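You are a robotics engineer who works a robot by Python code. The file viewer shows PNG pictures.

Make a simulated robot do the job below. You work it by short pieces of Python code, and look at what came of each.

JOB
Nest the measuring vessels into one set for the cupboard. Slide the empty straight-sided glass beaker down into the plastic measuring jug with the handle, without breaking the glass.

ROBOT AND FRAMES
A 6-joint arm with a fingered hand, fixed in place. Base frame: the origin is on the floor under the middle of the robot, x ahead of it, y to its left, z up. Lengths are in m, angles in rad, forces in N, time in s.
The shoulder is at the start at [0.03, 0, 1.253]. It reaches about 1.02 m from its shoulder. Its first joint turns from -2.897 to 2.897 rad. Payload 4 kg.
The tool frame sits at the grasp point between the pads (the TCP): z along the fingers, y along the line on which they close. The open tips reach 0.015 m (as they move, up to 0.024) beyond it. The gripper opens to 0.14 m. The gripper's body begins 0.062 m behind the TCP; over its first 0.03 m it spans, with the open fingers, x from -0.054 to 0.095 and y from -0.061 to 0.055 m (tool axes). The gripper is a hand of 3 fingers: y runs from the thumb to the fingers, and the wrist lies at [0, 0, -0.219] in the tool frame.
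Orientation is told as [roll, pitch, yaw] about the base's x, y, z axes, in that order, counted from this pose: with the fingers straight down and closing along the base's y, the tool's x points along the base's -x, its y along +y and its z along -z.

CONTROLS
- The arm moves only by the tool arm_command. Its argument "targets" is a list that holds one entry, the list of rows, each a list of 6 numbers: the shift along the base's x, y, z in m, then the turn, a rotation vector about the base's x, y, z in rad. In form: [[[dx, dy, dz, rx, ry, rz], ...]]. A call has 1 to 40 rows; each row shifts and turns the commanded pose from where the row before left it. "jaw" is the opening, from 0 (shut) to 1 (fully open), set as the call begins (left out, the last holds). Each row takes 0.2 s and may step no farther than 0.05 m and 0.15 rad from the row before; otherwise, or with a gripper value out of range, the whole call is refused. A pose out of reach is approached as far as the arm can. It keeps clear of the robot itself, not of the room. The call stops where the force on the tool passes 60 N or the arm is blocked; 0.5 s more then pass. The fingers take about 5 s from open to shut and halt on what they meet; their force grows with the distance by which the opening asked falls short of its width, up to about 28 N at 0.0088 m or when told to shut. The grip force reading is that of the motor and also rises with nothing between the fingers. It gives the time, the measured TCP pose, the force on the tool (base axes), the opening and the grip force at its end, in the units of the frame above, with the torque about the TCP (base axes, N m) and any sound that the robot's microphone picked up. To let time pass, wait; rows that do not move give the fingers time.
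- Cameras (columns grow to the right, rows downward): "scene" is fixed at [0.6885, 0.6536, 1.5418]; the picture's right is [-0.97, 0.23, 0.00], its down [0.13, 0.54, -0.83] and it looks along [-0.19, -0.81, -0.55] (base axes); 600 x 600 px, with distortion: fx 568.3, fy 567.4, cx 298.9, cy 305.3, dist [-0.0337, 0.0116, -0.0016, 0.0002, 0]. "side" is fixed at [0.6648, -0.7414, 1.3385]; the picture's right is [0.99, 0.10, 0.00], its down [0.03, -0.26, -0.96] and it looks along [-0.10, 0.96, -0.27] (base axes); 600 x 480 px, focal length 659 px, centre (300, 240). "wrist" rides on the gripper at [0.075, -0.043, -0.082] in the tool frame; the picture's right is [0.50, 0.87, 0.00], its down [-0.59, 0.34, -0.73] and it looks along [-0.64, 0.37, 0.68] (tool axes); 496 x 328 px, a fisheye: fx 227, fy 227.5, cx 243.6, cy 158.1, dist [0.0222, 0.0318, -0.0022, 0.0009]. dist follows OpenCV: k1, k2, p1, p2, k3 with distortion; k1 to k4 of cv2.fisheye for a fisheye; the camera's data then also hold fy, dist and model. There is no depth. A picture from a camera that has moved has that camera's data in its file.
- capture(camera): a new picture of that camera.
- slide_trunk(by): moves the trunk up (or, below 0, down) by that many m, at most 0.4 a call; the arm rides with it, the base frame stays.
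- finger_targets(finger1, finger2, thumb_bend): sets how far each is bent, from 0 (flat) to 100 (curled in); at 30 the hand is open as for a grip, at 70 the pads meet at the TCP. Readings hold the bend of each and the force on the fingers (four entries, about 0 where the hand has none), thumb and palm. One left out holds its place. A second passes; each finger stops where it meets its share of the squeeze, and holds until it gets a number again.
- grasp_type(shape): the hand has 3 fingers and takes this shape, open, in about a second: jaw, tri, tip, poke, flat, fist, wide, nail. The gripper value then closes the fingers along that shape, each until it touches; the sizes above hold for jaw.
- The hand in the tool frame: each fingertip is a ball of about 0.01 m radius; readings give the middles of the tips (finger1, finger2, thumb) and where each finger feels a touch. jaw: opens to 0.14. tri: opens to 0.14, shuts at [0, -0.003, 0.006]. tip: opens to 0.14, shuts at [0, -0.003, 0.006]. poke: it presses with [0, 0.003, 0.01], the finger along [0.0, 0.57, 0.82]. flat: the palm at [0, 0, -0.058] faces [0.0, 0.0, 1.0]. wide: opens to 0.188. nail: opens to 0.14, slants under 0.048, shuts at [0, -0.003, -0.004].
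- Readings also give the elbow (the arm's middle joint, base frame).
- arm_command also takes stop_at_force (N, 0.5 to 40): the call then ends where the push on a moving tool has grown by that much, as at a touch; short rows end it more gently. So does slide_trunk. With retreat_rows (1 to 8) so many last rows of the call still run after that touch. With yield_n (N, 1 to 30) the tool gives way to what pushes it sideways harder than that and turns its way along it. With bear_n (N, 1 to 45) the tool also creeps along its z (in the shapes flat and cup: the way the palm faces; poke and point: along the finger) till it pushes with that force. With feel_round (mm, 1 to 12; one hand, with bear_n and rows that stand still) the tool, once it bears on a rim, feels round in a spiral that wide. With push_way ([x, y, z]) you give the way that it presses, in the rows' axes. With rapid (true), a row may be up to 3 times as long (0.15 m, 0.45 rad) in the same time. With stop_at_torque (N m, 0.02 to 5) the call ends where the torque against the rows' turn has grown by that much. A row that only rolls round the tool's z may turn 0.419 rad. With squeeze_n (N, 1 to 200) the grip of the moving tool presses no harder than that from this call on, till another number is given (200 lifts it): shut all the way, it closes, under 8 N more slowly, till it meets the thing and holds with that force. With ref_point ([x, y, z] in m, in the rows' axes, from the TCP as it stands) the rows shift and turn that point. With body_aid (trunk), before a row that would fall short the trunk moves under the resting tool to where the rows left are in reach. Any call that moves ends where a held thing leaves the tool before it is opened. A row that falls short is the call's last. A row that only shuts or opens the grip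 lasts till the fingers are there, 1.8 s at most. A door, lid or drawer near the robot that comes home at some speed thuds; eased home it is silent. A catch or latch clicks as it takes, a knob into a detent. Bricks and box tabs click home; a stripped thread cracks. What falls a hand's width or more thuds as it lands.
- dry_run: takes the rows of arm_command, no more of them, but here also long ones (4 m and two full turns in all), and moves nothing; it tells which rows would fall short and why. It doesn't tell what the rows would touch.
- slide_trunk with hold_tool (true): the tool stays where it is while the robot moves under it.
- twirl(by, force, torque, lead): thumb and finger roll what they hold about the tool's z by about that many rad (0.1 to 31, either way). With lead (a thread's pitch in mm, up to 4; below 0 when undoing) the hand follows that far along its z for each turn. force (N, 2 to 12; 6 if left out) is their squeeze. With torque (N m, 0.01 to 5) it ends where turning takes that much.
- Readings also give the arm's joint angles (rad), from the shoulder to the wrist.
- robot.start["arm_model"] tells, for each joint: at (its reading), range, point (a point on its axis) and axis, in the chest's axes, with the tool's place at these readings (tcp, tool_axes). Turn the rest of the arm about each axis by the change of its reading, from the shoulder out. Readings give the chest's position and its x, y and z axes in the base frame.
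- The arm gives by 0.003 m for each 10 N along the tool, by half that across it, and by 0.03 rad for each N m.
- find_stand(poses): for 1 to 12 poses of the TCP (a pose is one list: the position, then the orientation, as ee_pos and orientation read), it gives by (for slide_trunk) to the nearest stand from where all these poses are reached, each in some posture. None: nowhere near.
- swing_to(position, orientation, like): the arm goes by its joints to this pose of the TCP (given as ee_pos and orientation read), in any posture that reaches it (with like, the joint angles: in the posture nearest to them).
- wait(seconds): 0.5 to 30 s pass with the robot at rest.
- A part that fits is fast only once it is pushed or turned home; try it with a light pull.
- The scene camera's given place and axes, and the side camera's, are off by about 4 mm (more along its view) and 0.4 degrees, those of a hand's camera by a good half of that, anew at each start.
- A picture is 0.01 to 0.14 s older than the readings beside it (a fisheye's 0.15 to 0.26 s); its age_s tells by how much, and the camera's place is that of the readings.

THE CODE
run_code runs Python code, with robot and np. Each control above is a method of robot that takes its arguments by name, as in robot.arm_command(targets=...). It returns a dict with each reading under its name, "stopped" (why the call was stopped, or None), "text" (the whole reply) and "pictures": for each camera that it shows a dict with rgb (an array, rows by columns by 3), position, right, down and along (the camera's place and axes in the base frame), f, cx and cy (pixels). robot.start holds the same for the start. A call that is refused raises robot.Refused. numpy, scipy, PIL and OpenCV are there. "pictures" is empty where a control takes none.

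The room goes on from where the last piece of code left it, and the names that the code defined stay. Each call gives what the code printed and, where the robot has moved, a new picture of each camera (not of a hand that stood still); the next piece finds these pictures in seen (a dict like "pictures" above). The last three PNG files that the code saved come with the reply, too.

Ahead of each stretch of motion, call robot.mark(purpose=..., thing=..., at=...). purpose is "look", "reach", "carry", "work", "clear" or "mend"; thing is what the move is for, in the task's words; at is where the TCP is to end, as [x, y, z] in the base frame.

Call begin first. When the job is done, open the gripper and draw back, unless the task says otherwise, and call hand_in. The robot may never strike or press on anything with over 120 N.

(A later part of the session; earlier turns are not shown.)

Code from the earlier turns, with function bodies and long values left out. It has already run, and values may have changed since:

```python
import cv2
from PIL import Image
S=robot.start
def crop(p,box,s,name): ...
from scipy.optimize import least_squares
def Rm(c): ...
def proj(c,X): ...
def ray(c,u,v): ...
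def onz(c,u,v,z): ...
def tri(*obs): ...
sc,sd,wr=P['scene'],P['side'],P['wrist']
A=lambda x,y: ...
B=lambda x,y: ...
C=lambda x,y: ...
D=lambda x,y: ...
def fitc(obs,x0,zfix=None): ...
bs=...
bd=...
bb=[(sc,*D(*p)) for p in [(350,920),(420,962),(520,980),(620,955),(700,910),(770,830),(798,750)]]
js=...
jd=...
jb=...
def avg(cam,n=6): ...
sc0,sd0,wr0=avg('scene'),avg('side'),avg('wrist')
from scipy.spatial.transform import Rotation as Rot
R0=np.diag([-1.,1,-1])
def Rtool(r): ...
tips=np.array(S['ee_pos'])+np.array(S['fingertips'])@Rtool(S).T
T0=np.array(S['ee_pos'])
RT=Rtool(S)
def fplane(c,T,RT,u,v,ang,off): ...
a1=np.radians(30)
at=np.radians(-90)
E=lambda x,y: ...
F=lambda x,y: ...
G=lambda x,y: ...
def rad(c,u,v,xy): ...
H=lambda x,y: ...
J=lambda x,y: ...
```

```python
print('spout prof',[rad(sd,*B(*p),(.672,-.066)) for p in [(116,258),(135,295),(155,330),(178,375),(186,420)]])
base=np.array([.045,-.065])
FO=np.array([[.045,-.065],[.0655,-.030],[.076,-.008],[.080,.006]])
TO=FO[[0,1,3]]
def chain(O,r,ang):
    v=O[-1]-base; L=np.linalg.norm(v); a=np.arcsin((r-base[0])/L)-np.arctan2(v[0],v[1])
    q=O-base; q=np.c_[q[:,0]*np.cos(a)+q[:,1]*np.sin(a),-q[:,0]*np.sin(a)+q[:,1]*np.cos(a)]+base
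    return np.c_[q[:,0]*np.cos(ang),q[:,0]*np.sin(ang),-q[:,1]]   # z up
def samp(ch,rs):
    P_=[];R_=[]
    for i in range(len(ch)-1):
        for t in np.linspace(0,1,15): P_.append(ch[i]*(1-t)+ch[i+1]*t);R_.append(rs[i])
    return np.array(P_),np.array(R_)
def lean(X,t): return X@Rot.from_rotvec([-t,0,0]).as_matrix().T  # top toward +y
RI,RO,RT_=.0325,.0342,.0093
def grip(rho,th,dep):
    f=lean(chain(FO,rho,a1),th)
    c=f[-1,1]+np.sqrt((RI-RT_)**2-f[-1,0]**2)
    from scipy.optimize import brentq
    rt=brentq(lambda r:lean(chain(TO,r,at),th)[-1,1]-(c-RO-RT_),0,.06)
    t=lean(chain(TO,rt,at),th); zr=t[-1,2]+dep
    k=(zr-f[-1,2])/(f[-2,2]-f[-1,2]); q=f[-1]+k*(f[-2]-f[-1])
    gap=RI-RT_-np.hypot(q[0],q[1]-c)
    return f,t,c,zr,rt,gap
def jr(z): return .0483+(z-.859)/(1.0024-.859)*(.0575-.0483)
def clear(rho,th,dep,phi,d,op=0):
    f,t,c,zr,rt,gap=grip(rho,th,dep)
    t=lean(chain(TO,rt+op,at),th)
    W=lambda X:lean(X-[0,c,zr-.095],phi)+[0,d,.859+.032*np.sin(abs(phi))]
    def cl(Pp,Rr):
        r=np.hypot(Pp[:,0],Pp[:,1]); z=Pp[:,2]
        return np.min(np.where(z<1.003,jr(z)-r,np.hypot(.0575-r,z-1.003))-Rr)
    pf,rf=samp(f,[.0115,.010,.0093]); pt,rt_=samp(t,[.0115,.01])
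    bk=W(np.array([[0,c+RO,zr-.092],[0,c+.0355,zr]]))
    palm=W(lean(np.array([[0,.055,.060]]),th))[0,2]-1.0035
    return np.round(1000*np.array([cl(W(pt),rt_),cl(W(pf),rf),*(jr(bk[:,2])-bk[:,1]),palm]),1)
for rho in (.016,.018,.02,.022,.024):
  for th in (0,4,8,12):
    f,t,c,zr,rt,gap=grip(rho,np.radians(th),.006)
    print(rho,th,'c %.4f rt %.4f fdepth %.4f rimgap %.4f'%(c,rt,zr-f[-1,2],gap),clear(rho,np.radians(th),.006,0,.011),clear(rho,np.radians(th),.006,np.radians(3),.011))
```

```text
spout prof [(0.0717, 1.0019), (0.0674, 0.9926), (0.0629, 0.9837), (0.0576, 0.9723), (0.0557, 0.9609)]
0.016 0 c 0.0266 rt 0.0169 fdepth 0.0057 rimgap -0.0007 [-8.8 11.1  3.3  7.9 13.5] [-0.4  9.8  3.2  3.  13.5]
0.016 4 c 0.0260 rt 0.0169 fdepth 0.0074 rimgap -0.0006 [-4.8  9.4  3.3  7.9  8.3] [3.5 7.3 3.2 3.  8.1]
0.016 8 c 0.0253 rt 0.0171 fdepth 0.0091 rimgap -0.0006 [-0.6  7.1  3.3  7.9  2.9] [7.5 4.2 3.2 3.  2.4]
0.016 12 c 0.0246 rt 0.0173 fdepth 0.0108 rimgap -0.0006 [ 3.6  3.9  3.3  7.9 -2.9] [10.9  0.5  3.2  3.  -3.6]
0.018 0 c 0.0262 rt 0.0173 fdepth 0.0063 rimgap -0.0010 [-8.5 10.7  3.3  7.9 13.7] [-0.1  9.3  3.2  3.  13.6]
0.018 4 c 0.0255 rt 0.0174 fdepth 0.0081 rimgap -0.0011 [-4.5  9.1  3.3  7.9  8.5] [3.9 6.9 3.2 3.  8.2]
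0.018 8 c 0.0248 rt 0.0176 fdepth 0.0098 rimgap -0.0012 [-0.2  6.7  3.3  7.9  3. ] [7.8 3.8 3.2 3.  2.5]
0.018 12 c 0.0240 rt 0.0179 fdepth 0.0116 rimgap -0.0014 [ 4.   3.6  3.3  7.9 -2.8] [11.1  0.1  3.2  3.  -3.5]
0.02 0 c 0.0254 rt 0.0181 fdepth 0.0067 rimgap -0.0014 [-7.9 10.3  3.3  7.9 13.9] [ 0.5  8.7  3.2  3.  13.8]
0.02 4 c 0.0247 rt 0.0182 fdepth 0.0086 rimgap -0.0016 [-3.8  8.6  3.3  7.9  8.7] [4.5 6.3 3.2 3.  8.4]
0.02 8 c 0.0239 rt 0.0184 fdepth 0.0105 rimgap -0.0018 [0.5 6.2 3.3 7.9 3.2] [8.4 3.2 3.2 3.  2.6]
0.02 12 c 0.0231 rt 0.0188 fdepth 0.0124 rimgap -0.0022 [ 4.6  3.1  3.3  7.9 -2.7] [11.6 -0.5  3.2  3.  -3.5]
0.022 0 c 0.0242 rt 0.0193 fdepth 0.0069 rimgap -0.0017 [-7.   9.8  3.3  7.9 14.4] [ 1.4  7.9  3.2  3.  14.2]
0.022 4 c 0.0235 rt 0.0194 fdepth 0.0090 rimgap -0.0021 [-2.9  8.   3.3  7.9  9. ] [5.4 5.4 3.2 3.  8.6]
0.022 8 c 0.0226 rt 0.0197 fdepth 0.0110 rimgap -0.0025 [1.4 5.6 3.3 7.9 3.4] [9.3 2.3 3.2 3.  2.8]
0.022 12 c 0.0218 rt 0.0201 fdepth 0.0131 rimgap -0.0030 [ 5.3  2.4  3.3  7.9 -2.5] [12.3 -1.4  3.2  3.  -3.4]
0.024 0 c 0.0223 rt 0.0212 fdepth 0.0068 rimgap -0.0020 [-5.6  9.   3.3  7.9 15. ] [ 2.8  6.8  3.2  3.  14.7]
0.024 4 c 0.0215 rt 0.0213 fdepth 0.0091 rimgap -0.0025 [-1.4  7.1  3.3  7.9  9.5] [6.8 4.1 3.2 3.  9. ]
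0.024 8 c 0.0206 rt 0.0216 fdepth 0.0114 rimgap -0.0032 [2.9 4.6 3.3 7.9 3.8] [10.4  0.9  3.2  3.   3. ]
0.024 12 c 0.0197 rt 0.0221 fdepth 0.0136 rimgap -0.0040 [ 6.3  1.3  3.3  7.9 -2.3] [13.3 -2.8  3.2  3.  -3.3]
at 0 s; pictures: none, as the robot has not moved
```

```python
for c,p in [(sc,(0,203)),(sc,(30,143)),(sc,(57,90)),(sc,(62,36)),(sd,(588,135)),(sd,(599,139)),(wr,C(0,620)),(wr,C(100,665)),(wr,C(180,690))]:
    o,d=ray(c,*p); print(p,[ (o+d*(x-o[0])/d[0]).round(3) for x in (.85,.9,.95,1.0)])
print('wall',onz(sd,531,214,.856),onz(sd,598,275,.856), onz(wr,*C(450,555),.856))
print('flask',onz(sc,27,455,.86),onz(sc,0,481,.86))
al=np.radians(9.7); u=np.array([np.cos(al),np.sin(al),0]); w=np.array([-u[1],u[0],0])
def Rg(th): return Rot.from_rotvec(w*th)*Rot.from_euler('z',al-np.pi/2)
th=np.radians(5)
f,t,c,zr,rt,gap=grip(.017,th,.007); print(f[-1],t[-1],c,zr,rt,gap)
BK=np.array([.8047,.0897,.9513]); JG=np.array([.673,-.0622])
Pg=BK-u*c-[0,0,zr]; print(Pg,Rg(th).as_euler('xyz'),(Rg(th).as_matrix()@R0).round(3))
Rs=Rot.from_euler('xyz',S['orientation'])
rv=(Rg(th)*Rs.inv()).as_rotvec()
Pj=np.r_[JG,Pg[2]+.003]+u*(.01-c)
rows=[[*(Pg+[0,0,.04]-T0),*rv],[0,0,-.04,0,0,0],[0,0,.17,0,0,0],[*(Pj-Pg),0,0,0],[0,0,-.17,0,0,0]]
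print(robot.dry_run(targets=[np.array(rows).tolist()])['text'])
print(robot.find_stand(poses=[[*map(float,p),*map(float,Rg(th).as_euler('xyz'))] for p in (Pg,Pg+[0,0,.17],Pj,Pj+[0,0,.17])])['text'])
```

```text
(0, 203) [array([0.85 , 0.104, 1.329]), array([ 0.9  , -0.066,  1.264]), array([ 0.95 , -0.236,  1.198]), array([ 1.   , -0.406,  1.132])]
(30, 143) [array([ 0.85 , -0.077,  1.331]), array([ 0.9  , -0.303,  1.266]), array([ 0.95 , -0.53 ,  1.201]), array([ 1.   , -0.756,  1.136])]
(57, 90) [array([ 0.85 , -0.351,  1.334]), array([ 0.9  , -0.662,  1.269]), array([ 0.95 , -0.973,  1.205]), array([ 1.   , -1.284,  1.141])]
(62, 36) [array([ 0.85 , -0.528,  1.389]), array([ 0.9  , -0.894,  1.342]), array([ 0.95 , -1.26 ,  1.295]), array([ 1.   , -1.626,  1.248])]
(588, 135) [array([ 0.85 , -0.162,  1.277]), array([ 0.9  , -0.005,  1.26 ]), array([0.95 , 0.151, 1.243]), array([1.   , 0.308, 1.227])]
(599, 139) [array([ 0.85 , -0.189,  1.276]), array([ 0.9 , -0.04,  1.26]), array([0.95 , 0.109, 1.243]), array([1.   , 0.258, 1.226])]
(-0.5, 247.5) [array([ 0.85 , -0.221,  1.266]), array([ 0.9  , -0.246,  1.26 ]), array([ 0.95 , -0.27 ,  1.254]), array([ 1.   , -0.295,  1.249])]
(39.5, 265.5) [array([ 0.85 , -0.108,  1.27 ]), array([ 0.9  , -0.124,  1.264]), array([ 0.95 , -0.139,  1.259]), array([ 1.   , -0.155,  1.253])]
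(71.5, 275.5) [array([ 0.85 , -0.025,  1.267]), array([ 0.9  , -0.034,  1.261]), array([ 0.95 , -0.043,  1.256]), array([ 1.   , -0.052,  1.25 ])]
wall [1.19838023 1.39365496 0.856     ] [1.20587307 0.76980023 0.856     ] [1.21501347 0.30358452 0.856     ]
flask [ 0.9649753  -0.03433932  0.86      ] [0.99673663 0.01071084 0.86      ]
[ 0.01472243  0.00767972 -0.00974695] [ 1.05088058e-18 -1.78901369e-02 -7.57124196e-03] 0.02560986309464007 -0.0005712419620124793 0.017162182316533638 -0.001084375396406951
[0.77945627 0.08538501 0.95187124] [-0.08726646  0.         -1.40149939] [[-0.168  0.982 -0.086]
 [ 0.986  0.168 -0.015]
 [ 0.    -0.087 -0.996]]
every row is in reach
fingertips at the last pose, as now bent (base frame): [[0.684, 0.011, 0.946], [0.707, -0.127, 0.946], [0.578, -0.078, 0.956]]
by: None
at 0 s; pictures: scene, wrist, side
```

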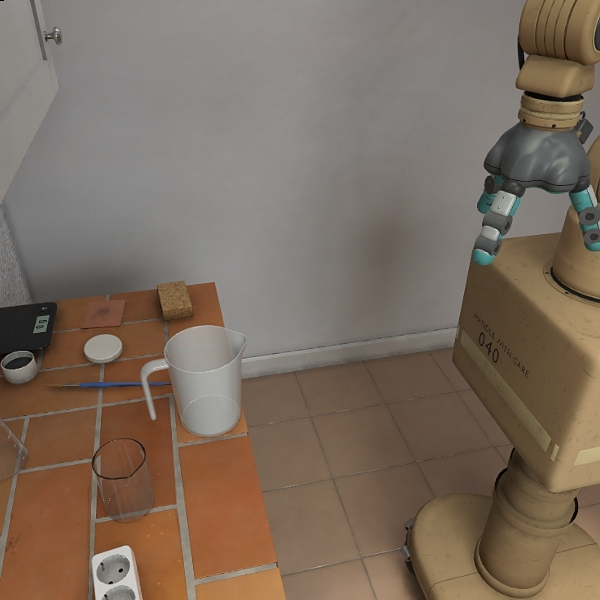

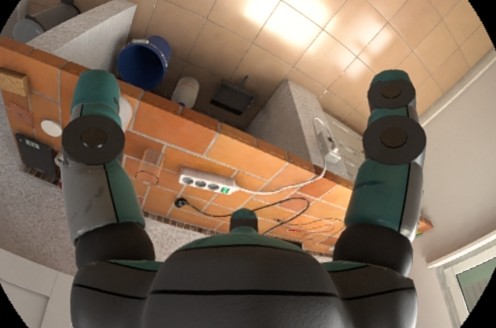

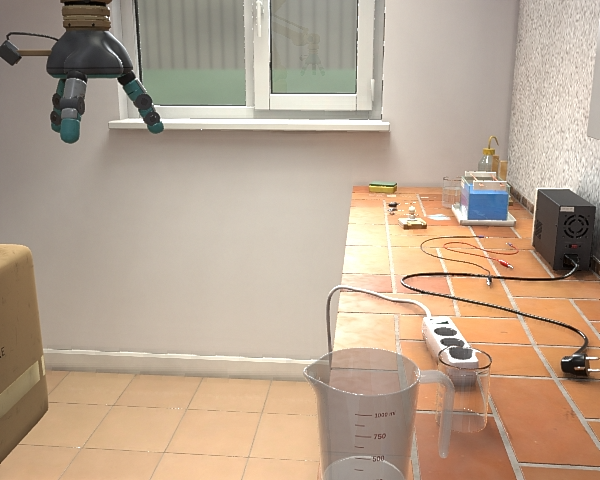

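```python
for dx in (0,.005,.01,.015,.02,.03):
    rows=[[*(Pg+[dx,0,.04]-T0),*rv],[0,0,-.04,0,0,0],[0,0,.06,0,0,0]]
    print(dx,robot.dry_run(targets=[np.array(rows).tolist()])['text'][:260])
for p in (Pg,Pg-[.01,0,0],Pg-[.03,0,0],Pg+[0,0,.17],Pj,Pj+[0,0,.17]):
    print(p.round(3),robot.find_stand(poses=[[*map(float,p),*map(float,Rg(th).as_euler('xyz'))]])['text'])
```

```text
0 every row is in reach
fingertips at the last pose, as now bent (base frame): [[0.806, 0.161, 1.003], [0.829, 0.023, 1.003], [0.7, 0.072, 1.013]]
0.005 every row is in reach
fingertips at the last pose, as now bent (base frame): [[0.811, 0.161, 1.003], [0.834, 0.023, 1.003], [0.705, 0.072, 1.013]]
0.01 would fall short: row 2 (row 2: joint 2 at its end (1 is at the shoulder); short by 0.017 m and 0.0 rad; another posture of the arm reaches the last pose; with body_aid the robot looks for a place from which the rows are in reach)
fingertips at the last pose, 
0.015 would fall short: row 2 (row 2: joint 2 at its end (1 is at the shoulder); short by 0.03 m and 0.0 rad; another posture of the arm reaches the last pose; with body_aid the robot looks for a place from which the rows are in reach)
fingertips at the last pose, a
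0.02 would fall short: row 1, 2, 3 (row 1: joint 2 at its end (1 is at the shoulder); short by 0.004 m and 0.0 rad; another posture of the arm reaches the last pose; with body_aid the robot looks for a place from which the rows are in reach)
fingertips at the last 
0.03 would fall short: row 1, 2, 3 (row 1: joint 2 at its end (1 is at the shoulder); short by 0.014 m and 0.035 rad; no clear posture reaches the last pose from here; it does with the tool turned by [0.419, -0.297, -0.035] rad about the base axes; with body_aid th
[0.779 0.085 0.952] by: None
[0.769 0.085 0.952] by: None
[0.749 0.085 0.952] by: 0.0
[0.779 0.085 1.122] by: None
[ 0.658 -0.065  0.955] by: 0.0
[ 0.658 -0.065  1.125] by: 0.0
at 0 s; pictures: scene, wrist, side
```

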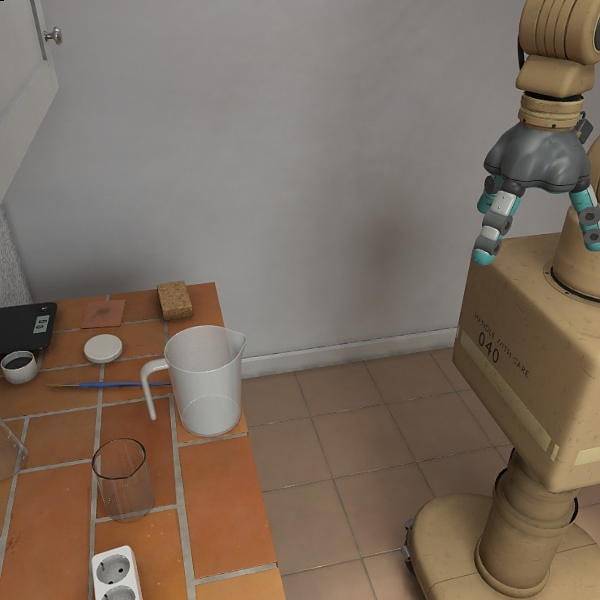

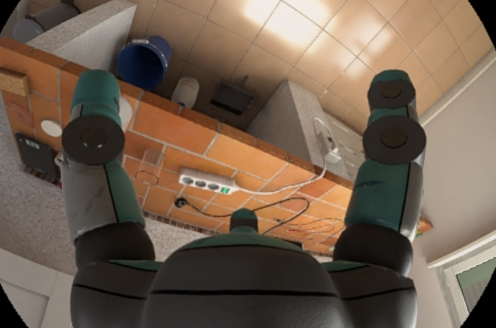

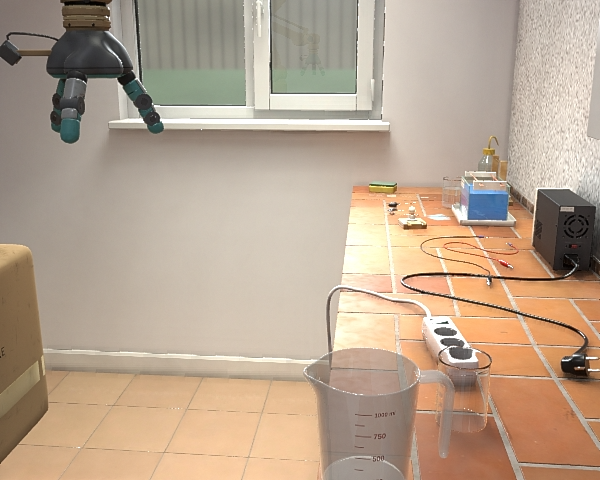

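```python
th=np.radians(4)
f,t,c,zr,rt,gap=grip(.017,th,.007)
Pg=BK-u*c-[0,0,zr]; print(Pg,c,zr,rt)
cmdP=T0.copy(); cmdR=Rs
def ease(n):
    s=np.linspace(0,1,n+1); return s*s*(3-2*s)
def bez(pts,s):
    pts=[np.array(p,float) for p in pts]
    def b(t):
        q=pts
        while len(q)>1:q=[q[i]*(1-t)+q[i+1]*t for i in range(len(q)-1)]
        return q[0]
    X=np.array([b(t) for t in np.linspace(0,1,400)]); L=np.r_[0,np.cumsum(np.linalg.norm(np.diff(X,axis=0),axis=1))]
    if L[-1]<1e-9: return np.array([X[0]]*len(s))
    return np.array([np.interp(s*L[-1],L,X[:,k]) for k in range(3)]).T
def plan(pts,R,n):
    s=ease(n); X=bez([cmdP]+list(pts),s); rv=(R*cmdR.inv()).as_rotvec()
    return np.c_[np.diff(X,axis=0),np.outer(np.diff(s),rv)]
def go(pts,R,n,**kw):
    global cmdP,cmdR,last
    rows=plan(pts,R,n)
    last=robot.arm_command(targets=[rows.tolist()],**kw)
    if last['stopped']: cmdP=np.array(last['ee_pos']); cmdR=Rot.from_euler('xyz',last['orientation'])
    else: cmdP=np.array(pts[-1],float); cmdR=R
    print(last['text']); return last
Ph=Pg+[0,0,.034]+u*.003
robot.mark(purpose='reach',thing='glass beaker',at=Pg.tolist())
r=go([Ph+[-.08,0,.16],Ph],Rg(th),20,jaw=.3)
r=robot.finger_targets(finger1=66,finger2=66); print(r['text'])
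```

```text
[0.77928975 0.08535655 0.95217215] 0.02577880119175839 -0.0008721543052299914 0.017128897133506595
time: 4.5
ee_pos: [0.7818, 0.0857, 0.9844]
orientation: [-0.067, 0.0, -1.399]
wrist_force: [-0.3, -0.8, 0.0]
wrist_torque: [0.01, 0.0, 0.01]
finger_gap: 0.0412
gripper_force: 0.1
shape: jaw
bend: [58.0, 58.0, 58.0]
finger forces: [0.1, 0.0, 0.0, 0.0, 0.1, 0.0]
fingertips: [[0.0267, 0.0153, 0.005], [-0.0258, 0.0162, 0.0057], [-0.0008, -0.0299, 0.0059]]
joint angles: [-0.115, 1.372, 0.0, 1.936, -0.003, 1.639, -0.058]
elbow: [0.3842, 0.042, 1.3218]
joints allow a turn about the tool's z of: [2.967, -2.967]
trunk travel left (down, up): [-0.252, 0.338]
chest position: [-0.0002, 0.0002, 1.2522]
chest axes: [[1.0, 0.0, -0.0004], [0.0, 1.0, -0.0001], [0.0004, 0.0001, 1.0]]
time: 5.8
ee_pos: [0.7822, 0.0858, 0.9848]
orientation: [-0.068, 0.0, -1.398]
wrist_force: [-0.5, -0.1, -0.2]
mean force: [0.19, -0.11, -0.12]
wrist_torque: [-0.06, 0.0, -0.02]
finger_gap: 0.0229
gripper_force: 0.2
shape: fingers
bend: [73.0, 72.0, 58.0]
finger forces: [0.1, 0.0, 0.0, 0.0, 0.0, 0.0]
fingertips: [[0.0089, 0.0058, 0.0037], [-0.0106, 0.0059, 0.0048], [-0.0008, -0.0299, 0.0059]]
joint angles: [-0.115, 1.374, 0.0, 1.934, -0.003, 1.639, -0.058]
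elbow: [0.3842, 0.042, 1.3218]
trunk travel left (down, up): [-0.252, 0.338]
chest position: [-0.0001, 0.0002, 1.2521]
chest axes: [[1.0, 0.0, -0.0004], [0.0, 1.0, -0.0001], [0.0004, 0.0001, 1.0]]
at 6 s; pictures: scene, wrist, side
```

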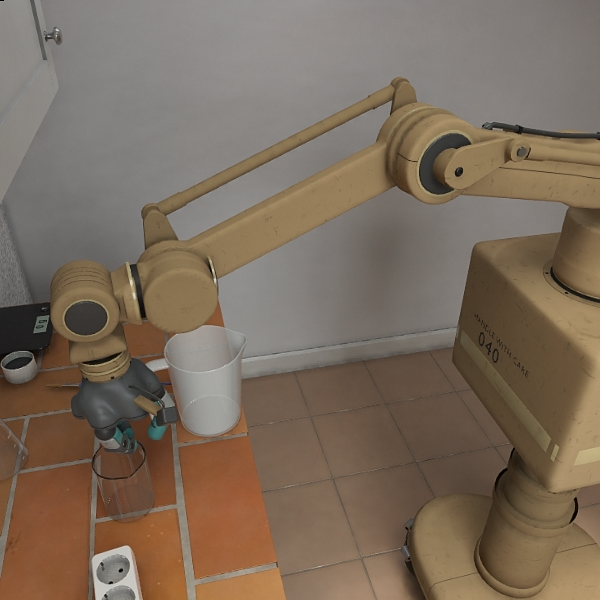

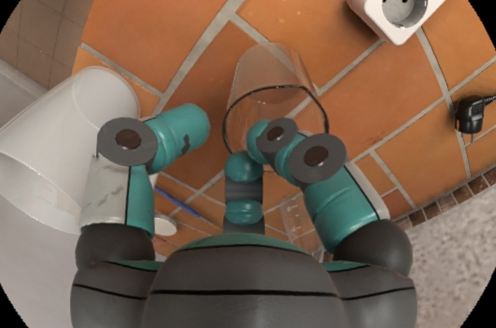

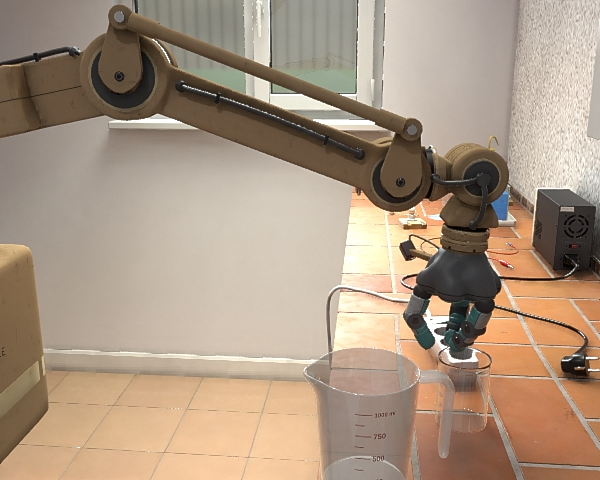

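```python
r1=r; sc1,sd1,wr1=avg('scene'),avg('side'),avg('wrist')
crop(wr1,(60,30,430,290),3.5,'a.png')
crop(sd1,(390,225,520,385),8,'b.png')
crop(sc1,(60,350,190,530),7,'c.png')
T1=np.array(r1['ee_pos']);R1=Rtool(r1)
tips=T1+np.array(r1['fingertips'])@R1.T; print(tips)
for cc in (sc1,sd1,wr1): print(proj(cc,tips).round(1))
```

```text
[[0.78612251 0.09551917 0.98071445]
 [0.78949995 0.07631387 0.9796102 ]
 [0.75255598 0.07981393 0.98094527]]
[[129.9 443. ]
 [127.6 433.5]
 [155.5 430.2]]
[[452.1 334.8]
 [456.4 341.6]
 [427.8 338.4]]
[[265.7 143. ]
 [246.9 162.8]
 [196.1 126.7]]
at 6 s; pictures: a.png, b.png, c.png
```

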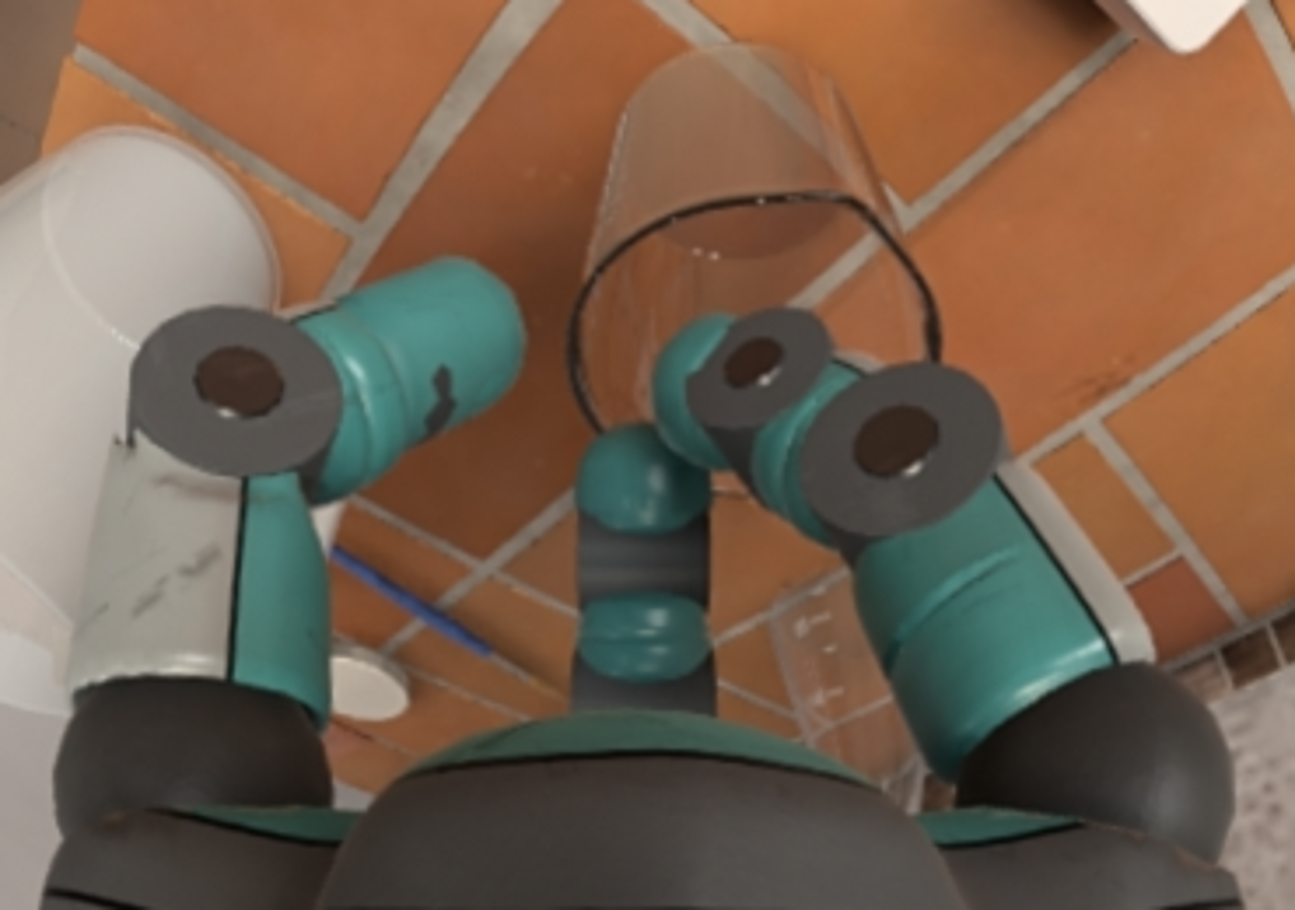

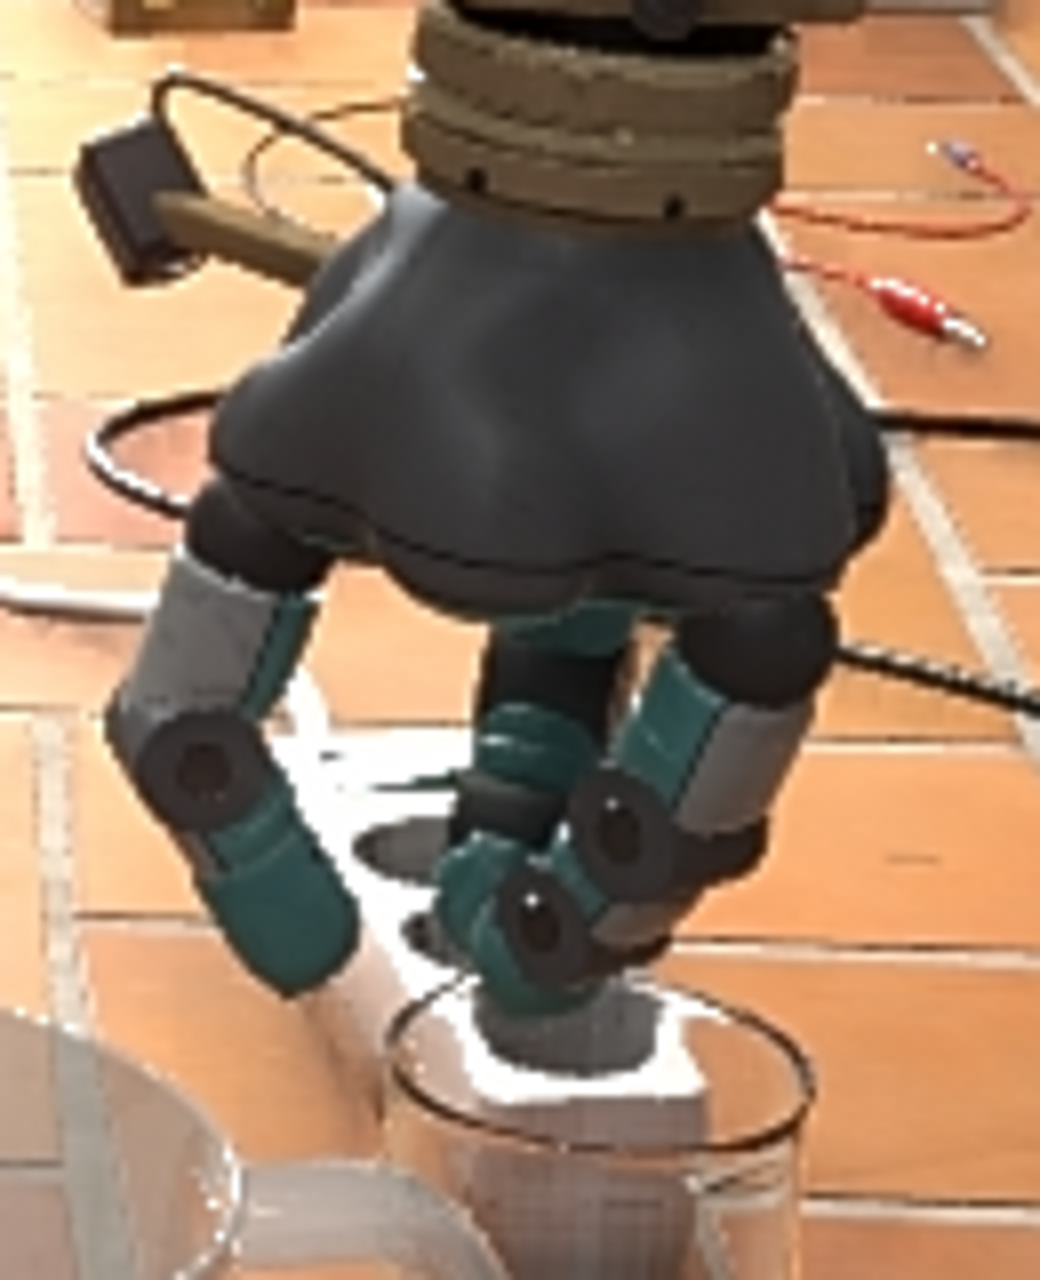

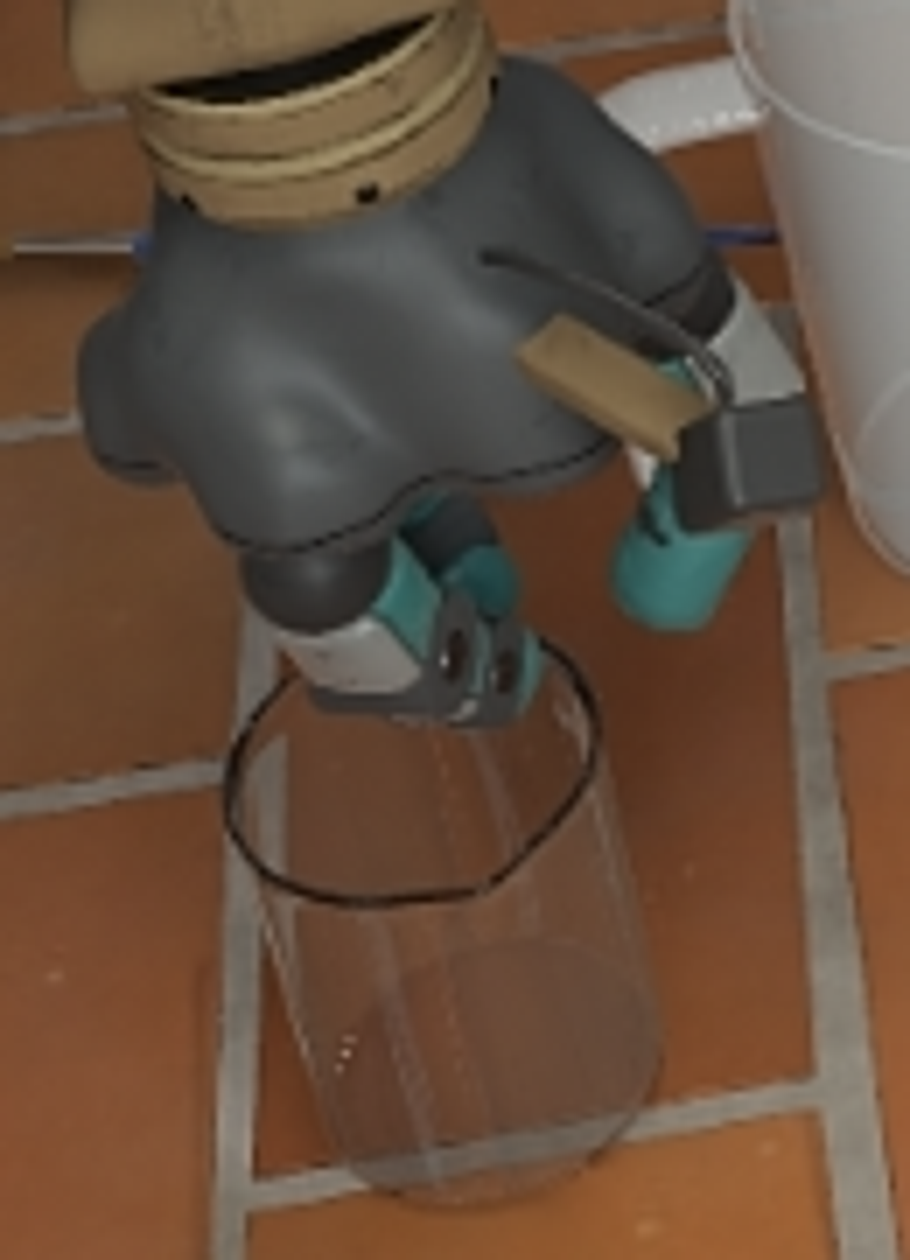

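```python
K=lambda x,y:(60+x/3.5-.5,30+y/3.5-.5)
for off in (.0105,):
    print('thumb j2',[fplane(wr1,T1,R1,*K(*p),at,off) for p in [(131,385),(342,400),(236,305),(240,477),(236,391)]])
    print('f1 j2',[fplane(wr1,T1,R1,*K(*p),a1,off) for p in [(803,470),(1002,430),(902,450)]])
    print('f1 j3',[fplane(wr1,T1,R1,*K(*p),a1,off) for p in [(686,392),(832,345),(759,368)]])
print('thumb tip',[fplane(wr1,T1,R1,*K(*p),at,0.002) for p in [(450,257),(500,282),(526,335),(500,392),(345,295),(390,462)]])
print('f1 tip',[fplane(wr1,T1,R1,*K(*p),a1,0.002) for p in [(725,313),(675,335),(653,390),(680,452)]])
print('bases',fplane(wr1,T1,R1,*K(193,790),at,0),fplane(wr1,T1,R1,*K(1095,790),a1,0))
L=lambda x,y:(390+x/8-.5,225+y/8-.5)
print('thumb side',[fplane(sd1,T1,R1,*L(*p),at,o) for p,o in [((258,535),0),((203,770),.011),((295,930),0)]])
bw=[(wr1,*K(*p)) for p in [(598,428),(578,385),(575,335),(597,277),(640,235),(700,209),(915,278),(932,315),(934,355),(730,494)]]
for z in (.949,.9513,.954): print(fitc(bw,[.8,.09,.95,.035],z))
print(fitc(bw+bs+bd,[.8,.09,.95,.035]))
print([rad(wr1,*K(*p),(.8047,.0897)) for p in [(588,260),(620,125),(835,85),(885,190)]])
print(robot.wait.__doc__, robot.finger_targets.__doc__)
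```

```text
thumb j2 [array([ 0.0656, -0.0328]), array([ 0.0452, -0.0247]), array([ 0.0602, -0.0172]), array([ 0.0519, -0.0383]), array([ 0.0558, -0.0287])]
f1 j2 [array([ 0.0239, -0.0251]), array([ 0.0458, -0.0294]), array([ 0.0351, -0.0272])]
f1 j3 [array([ 0.01  , -0.0051]), array([ 0.0306, -0.0074]), array([ 0.0206, -0.0062])]
thumb tip [array([0.0379, 0.0183]), array([0.0293, 0.0174]), array([0.0237, 0.0078]), array([ 0.0259, -0.0056]), array([0.05 , 0.001]), array([ 0.0375, -0.0234])]
f1 tip [array([0.0137, 0.0194]), array([0.0045, 0.0194]), array([0.0002, 0.0084]), array([ 0.0045, -0.0067])]
bases [ 0.0477 -0.0646] [ 0.0439 -0.0641]
thumb side [array([ 0.0456, -0.0593]), array([ 0.0532, -0.0225]), array([0.0312, 0.0096])]
(array([0.8054, 0.0853, 0.949 , 0.0363]), array([-0.1, -0.6, -0.6,  0.1,  0.5,  0.5, -0.1, -0.1, -0.4,  0.8,  0. ]))
(array([0.804 , 0.0865, 0.9513, 0.0356]), array([-0.1, -0.6, -0.6,  0.1,  0.5,  0.5, -0.1, -0.1, -0.4,  0.8,  0. ]))
(array([0.8023, 0.088 , 0.954 , 0.0348]), array([-0.1, -0.6, -0.6,  0.1,  0.5,  0.5, -0.1, -0.1, -0.4,  0.7,  0. ]))
(array([0.8041, 0.0885, 0.9518, 0.0348]), array([ 2.3,  1.6,  1.3,  1.4,  1.3,  0.7, -1.1, -1.1, -1.2,  2.5,  1. ,
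        0.5,  0.5, -0.1, -0.6, -2.1, -3.3, -2.2, -0.3,  2.2,  2.8, -0.1,
        0.4,  1. , -0.5, -2.1, -2.1, -1.2, -0.4, -0.6, -0.4]))
[(0.0377, 0.9304), (0.0372, 0.8561), (0.0313, 0.8322), (0.0325, 0.9064)]
None None
at 6 s; pictures: none, as the robot has not moved
```

```python
def sph(c,X,r):
    d=X-np.array(c['position']); n=np.linalg.norm(d); d/=n
    e1=np.cross(d,[.3,.2,1]);e1/=np.linalg.norm(e1);e2=np.cross(d,e1); a=np.linspace(0,2*np.pi,60)
    return proj(c,X-d*r*r/n+r*np.sqrt(1-r*r/n/n)*(np.outer(np.cos(a),e1)+np.outer(np.sin(a),e2)))
def circ(c,X,r,ax=(0,0,1)):
    ax=np.array(ax,float);ax/=np.linalg.norm(ax);e1=np.cross(ax,[0,1,0.]);e1/=np.linalg.norm(e1);e2=np.cross(ax,e1);a=np.linspace(0,2*np.pi,90)
    return proj(c,np.array(X)+r*(np.outer(np.cos(a),e1)+np.outer(np.sin(a),e2)))
def ov(c,box,s,curves,name=None):
    im=Image.fromarray(np.asarray(c['rgb']).astype('uint8')).crop(box)
    im=np.array(im.resize((int(im.width*s),int(im.height*s)),Image.BICUBIC))
    for cu in curves:
        for p in (cu+.5-np.array(box[:2]))*s: cv2.circle(im,(int(round(p[0])),int(round(p[1]))),1,(255,255,0),-1)
    if name: Image.fromarray(im).save(name)
    return im
tips0=T0+np.array(S['fingertips'])@RT.T; tips1=tips
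i1=ov(wr0,(60,50,430,250),3.5,[sph(wr0,p,.01) for p in tips0]); i2=ov(wr1,(60,30,430,230),3.5,[sph(wr1,p,.01) for p in tips1]+[circ(wr1,BK,.0348)])
Image.fromarray(np.vstack([i1,i2])).save('a.png')
i1=ov(sd0,(40,80,170,150),10,[sph(sd0,p,.01) for p in tips0]); i2=ov(sd1,(380,300,510,380),10,[sph(sd1,p,.01) for p in tips1]+[circ(sd1,BK,.0348)])
Image.fromarray(np.vstack([i1,i2])).save('b.png')
i1=ov(sc0,(470,190,600,270),10,[sph(sc0,p,.01) for p in tips0]); i2=ov(sc1,(70,410,200,485),10,[sph(sc1,p,.01) for p in tips1]+[circ(sc1,BK,.0348)])
Image.fromarray(np.vstack([i1,i2])).save('c.png')
```

```text
at 6 s; pictures: a.png, b.png, c.png
```

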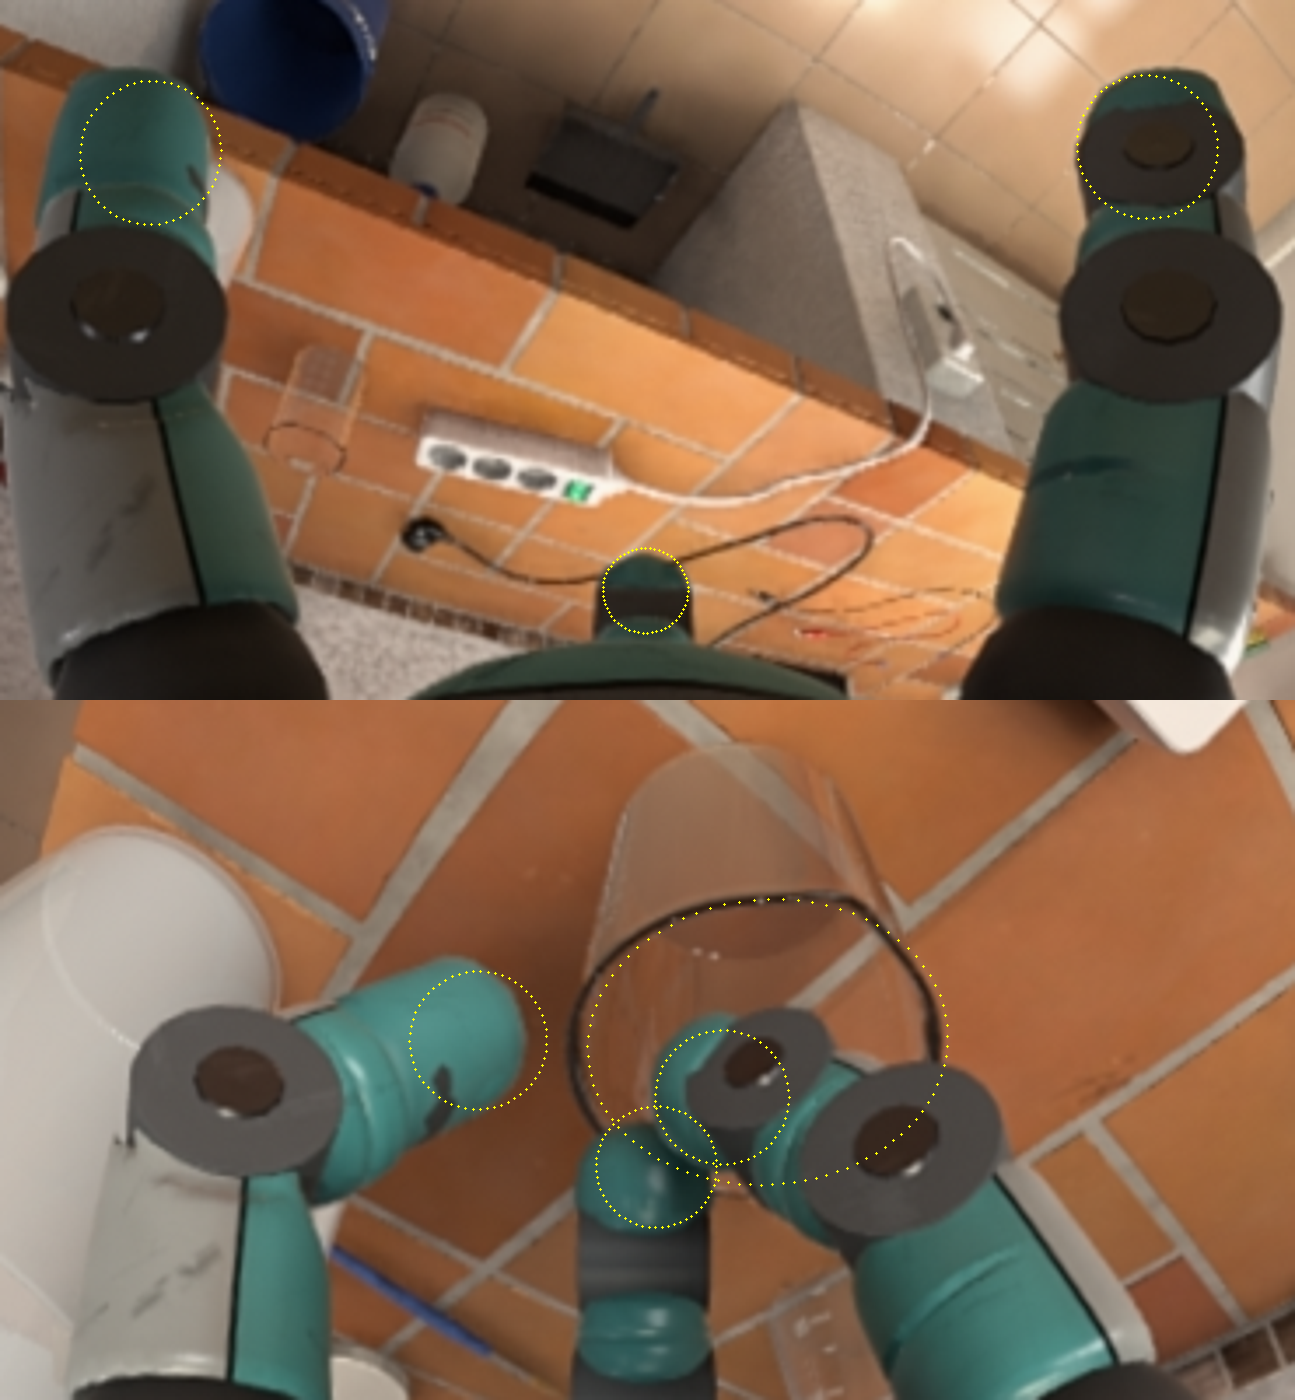

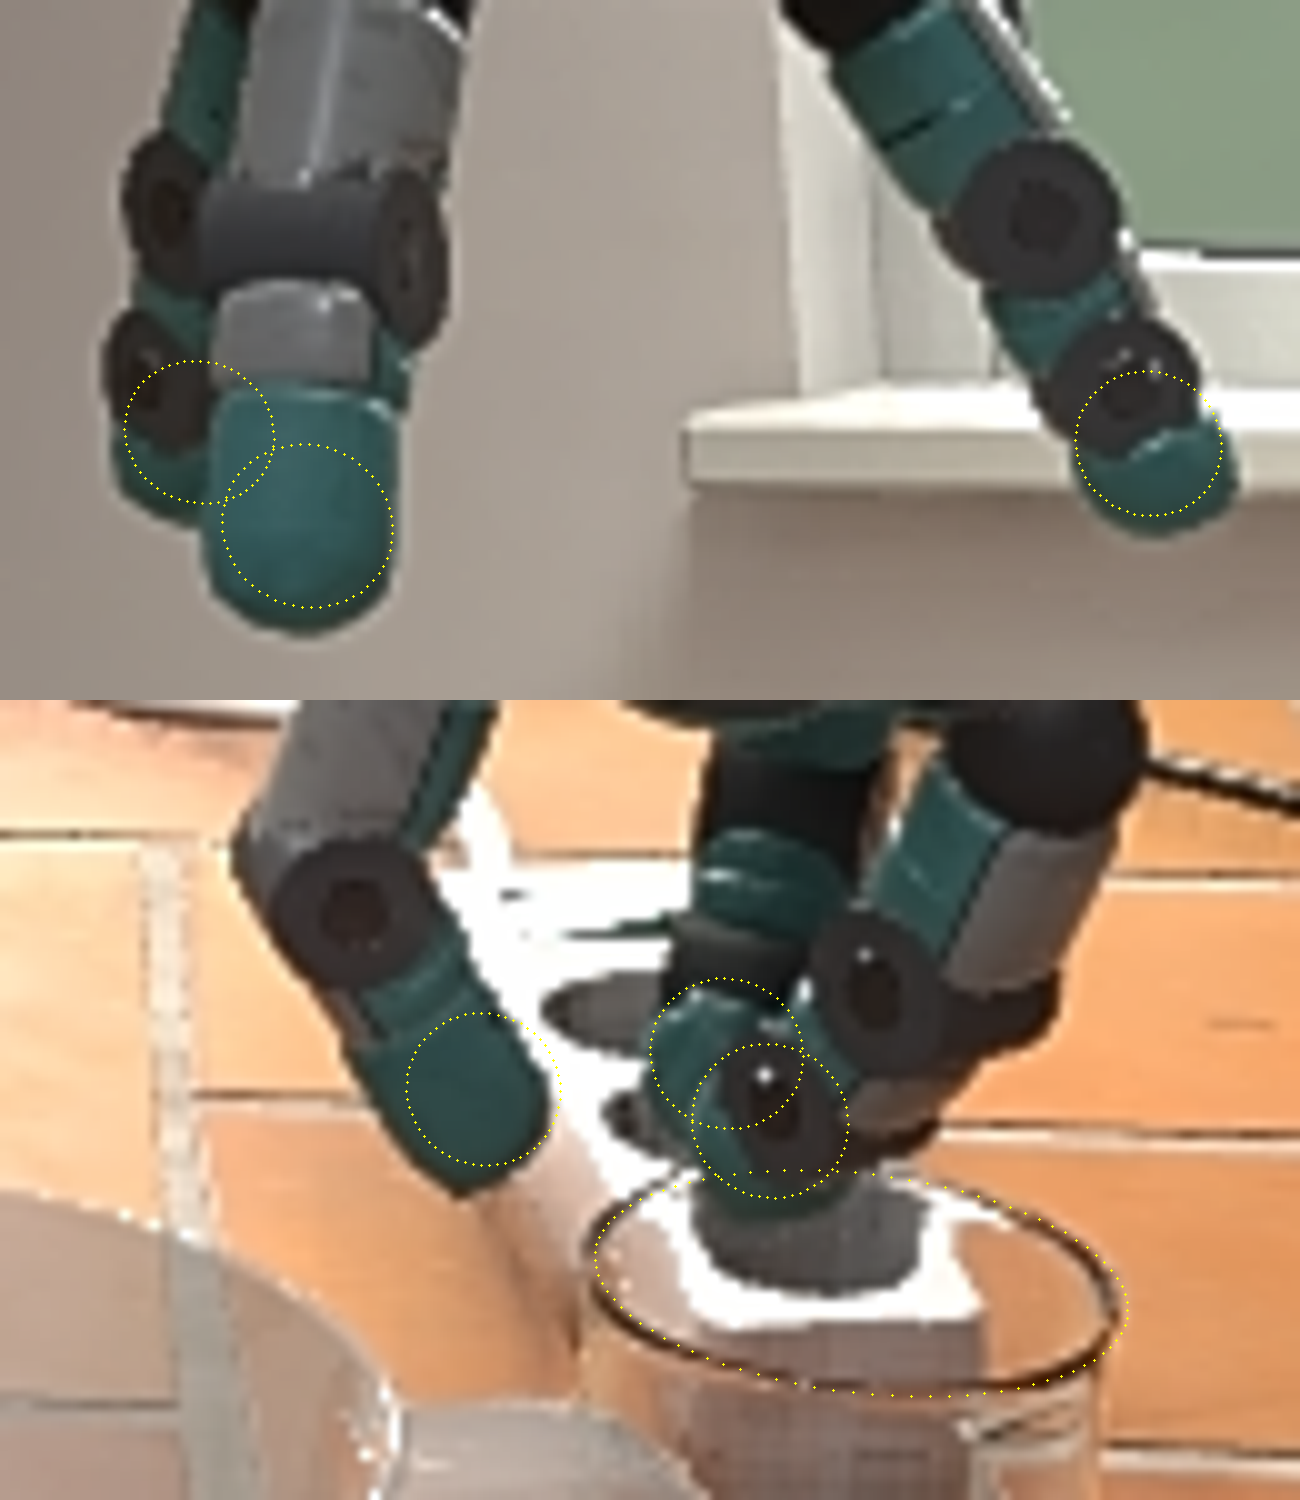

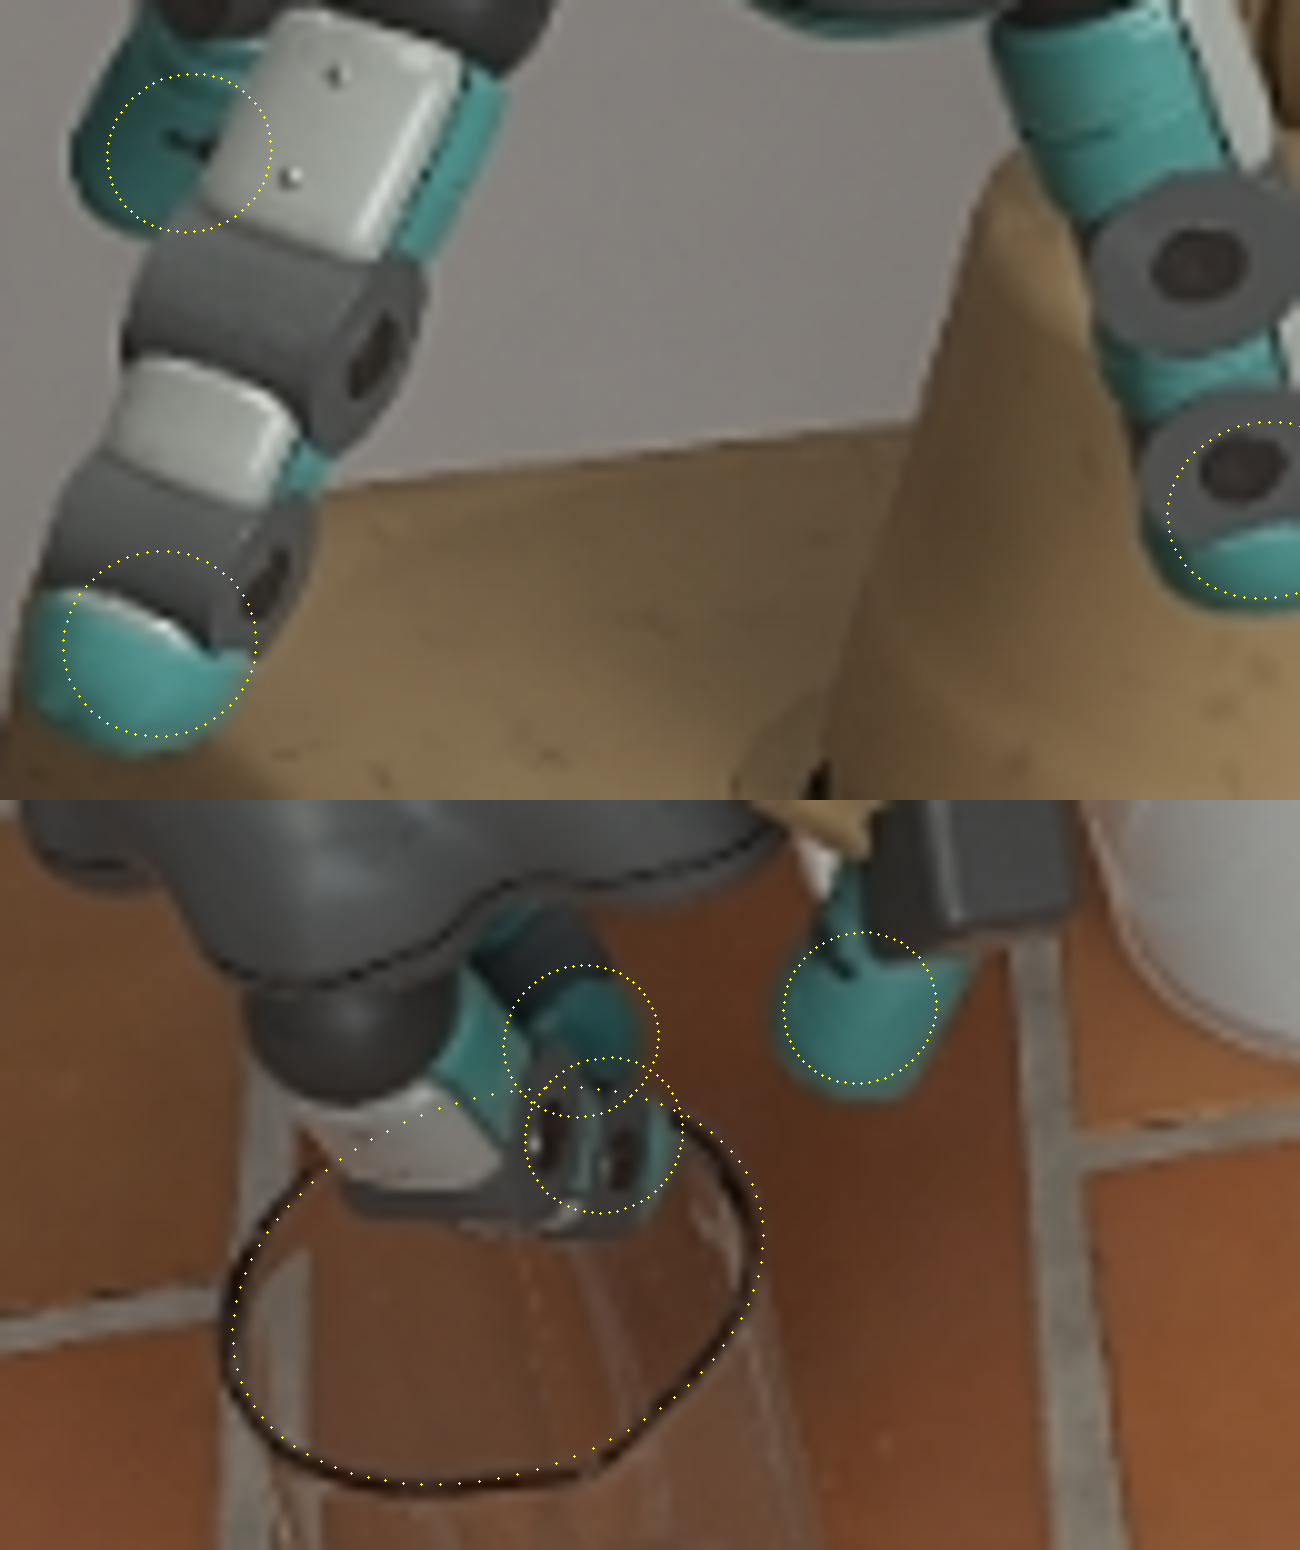

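```python
crop(wr1,(0,0,260,260),5,'a.png'); crop(wr1,(236,0,496,260),5,'b.png')
for nm,p in dict(G1=(376,884),G2=(713,824),G3=(704,582),G4=(992,536),G5=(387,640),G6=(400,423),G7=(686,381),G8=(68,690),lid=(412,188)).items():
    X=onz(sc,*A(*p),.8565 if nm!='lid' else .865); print(nm,X.round(4),proj(wr1,X).round(1),proj(wr0,X).round(1),proj(sd,X).round(1))
```

```text
G1 [0.8562 0.1098 0.8565] [[320.1  92.6]] [[156.6 166.2]] [[496.2 414.7]]
G2 [0.7394 0.1104 0.8565] [[235.3  15.5]] [[165.4 144.6]] [[412.1 410.2]]
G3 [ 0.7363 -0.0074  0.8565] [[168.4  98.5]] [[129.7 130.1]] [[415.5 458.2]]
G4 [ 0.62   -0.0063  0.8565] [[84.8 44.2]] [[137.5 100.6]] [[322.8 452.4]]
G5 [ 0.8587 -0.0044  0.8565] [[251.6 150.4]] [[125.3 155.2]] [[515.5 462.5]]
G6 [ 0.8604 -0.1298  0.8565] [[201.7 191.7]] [[ 91.8 142.7]] [[542.5 532.5]]
G7 [ 0.7377 -0.1293  0.8565] [[134.4 155.1]] [[ 93.3 116.3]] [[424.6 524.3]]
G8 [ 0.9768 -0.0054  0.8565] [[307.5 188.6]] [[121.5 174. ]] [[615.1 468.8]]
lid [ 0.8617 -0.2907  0.865 ] [[163.3 225.8]] [[ 50.  128.4]] [[594.9 659.5]]
at 6 s; pictures: a.png, b.png
```

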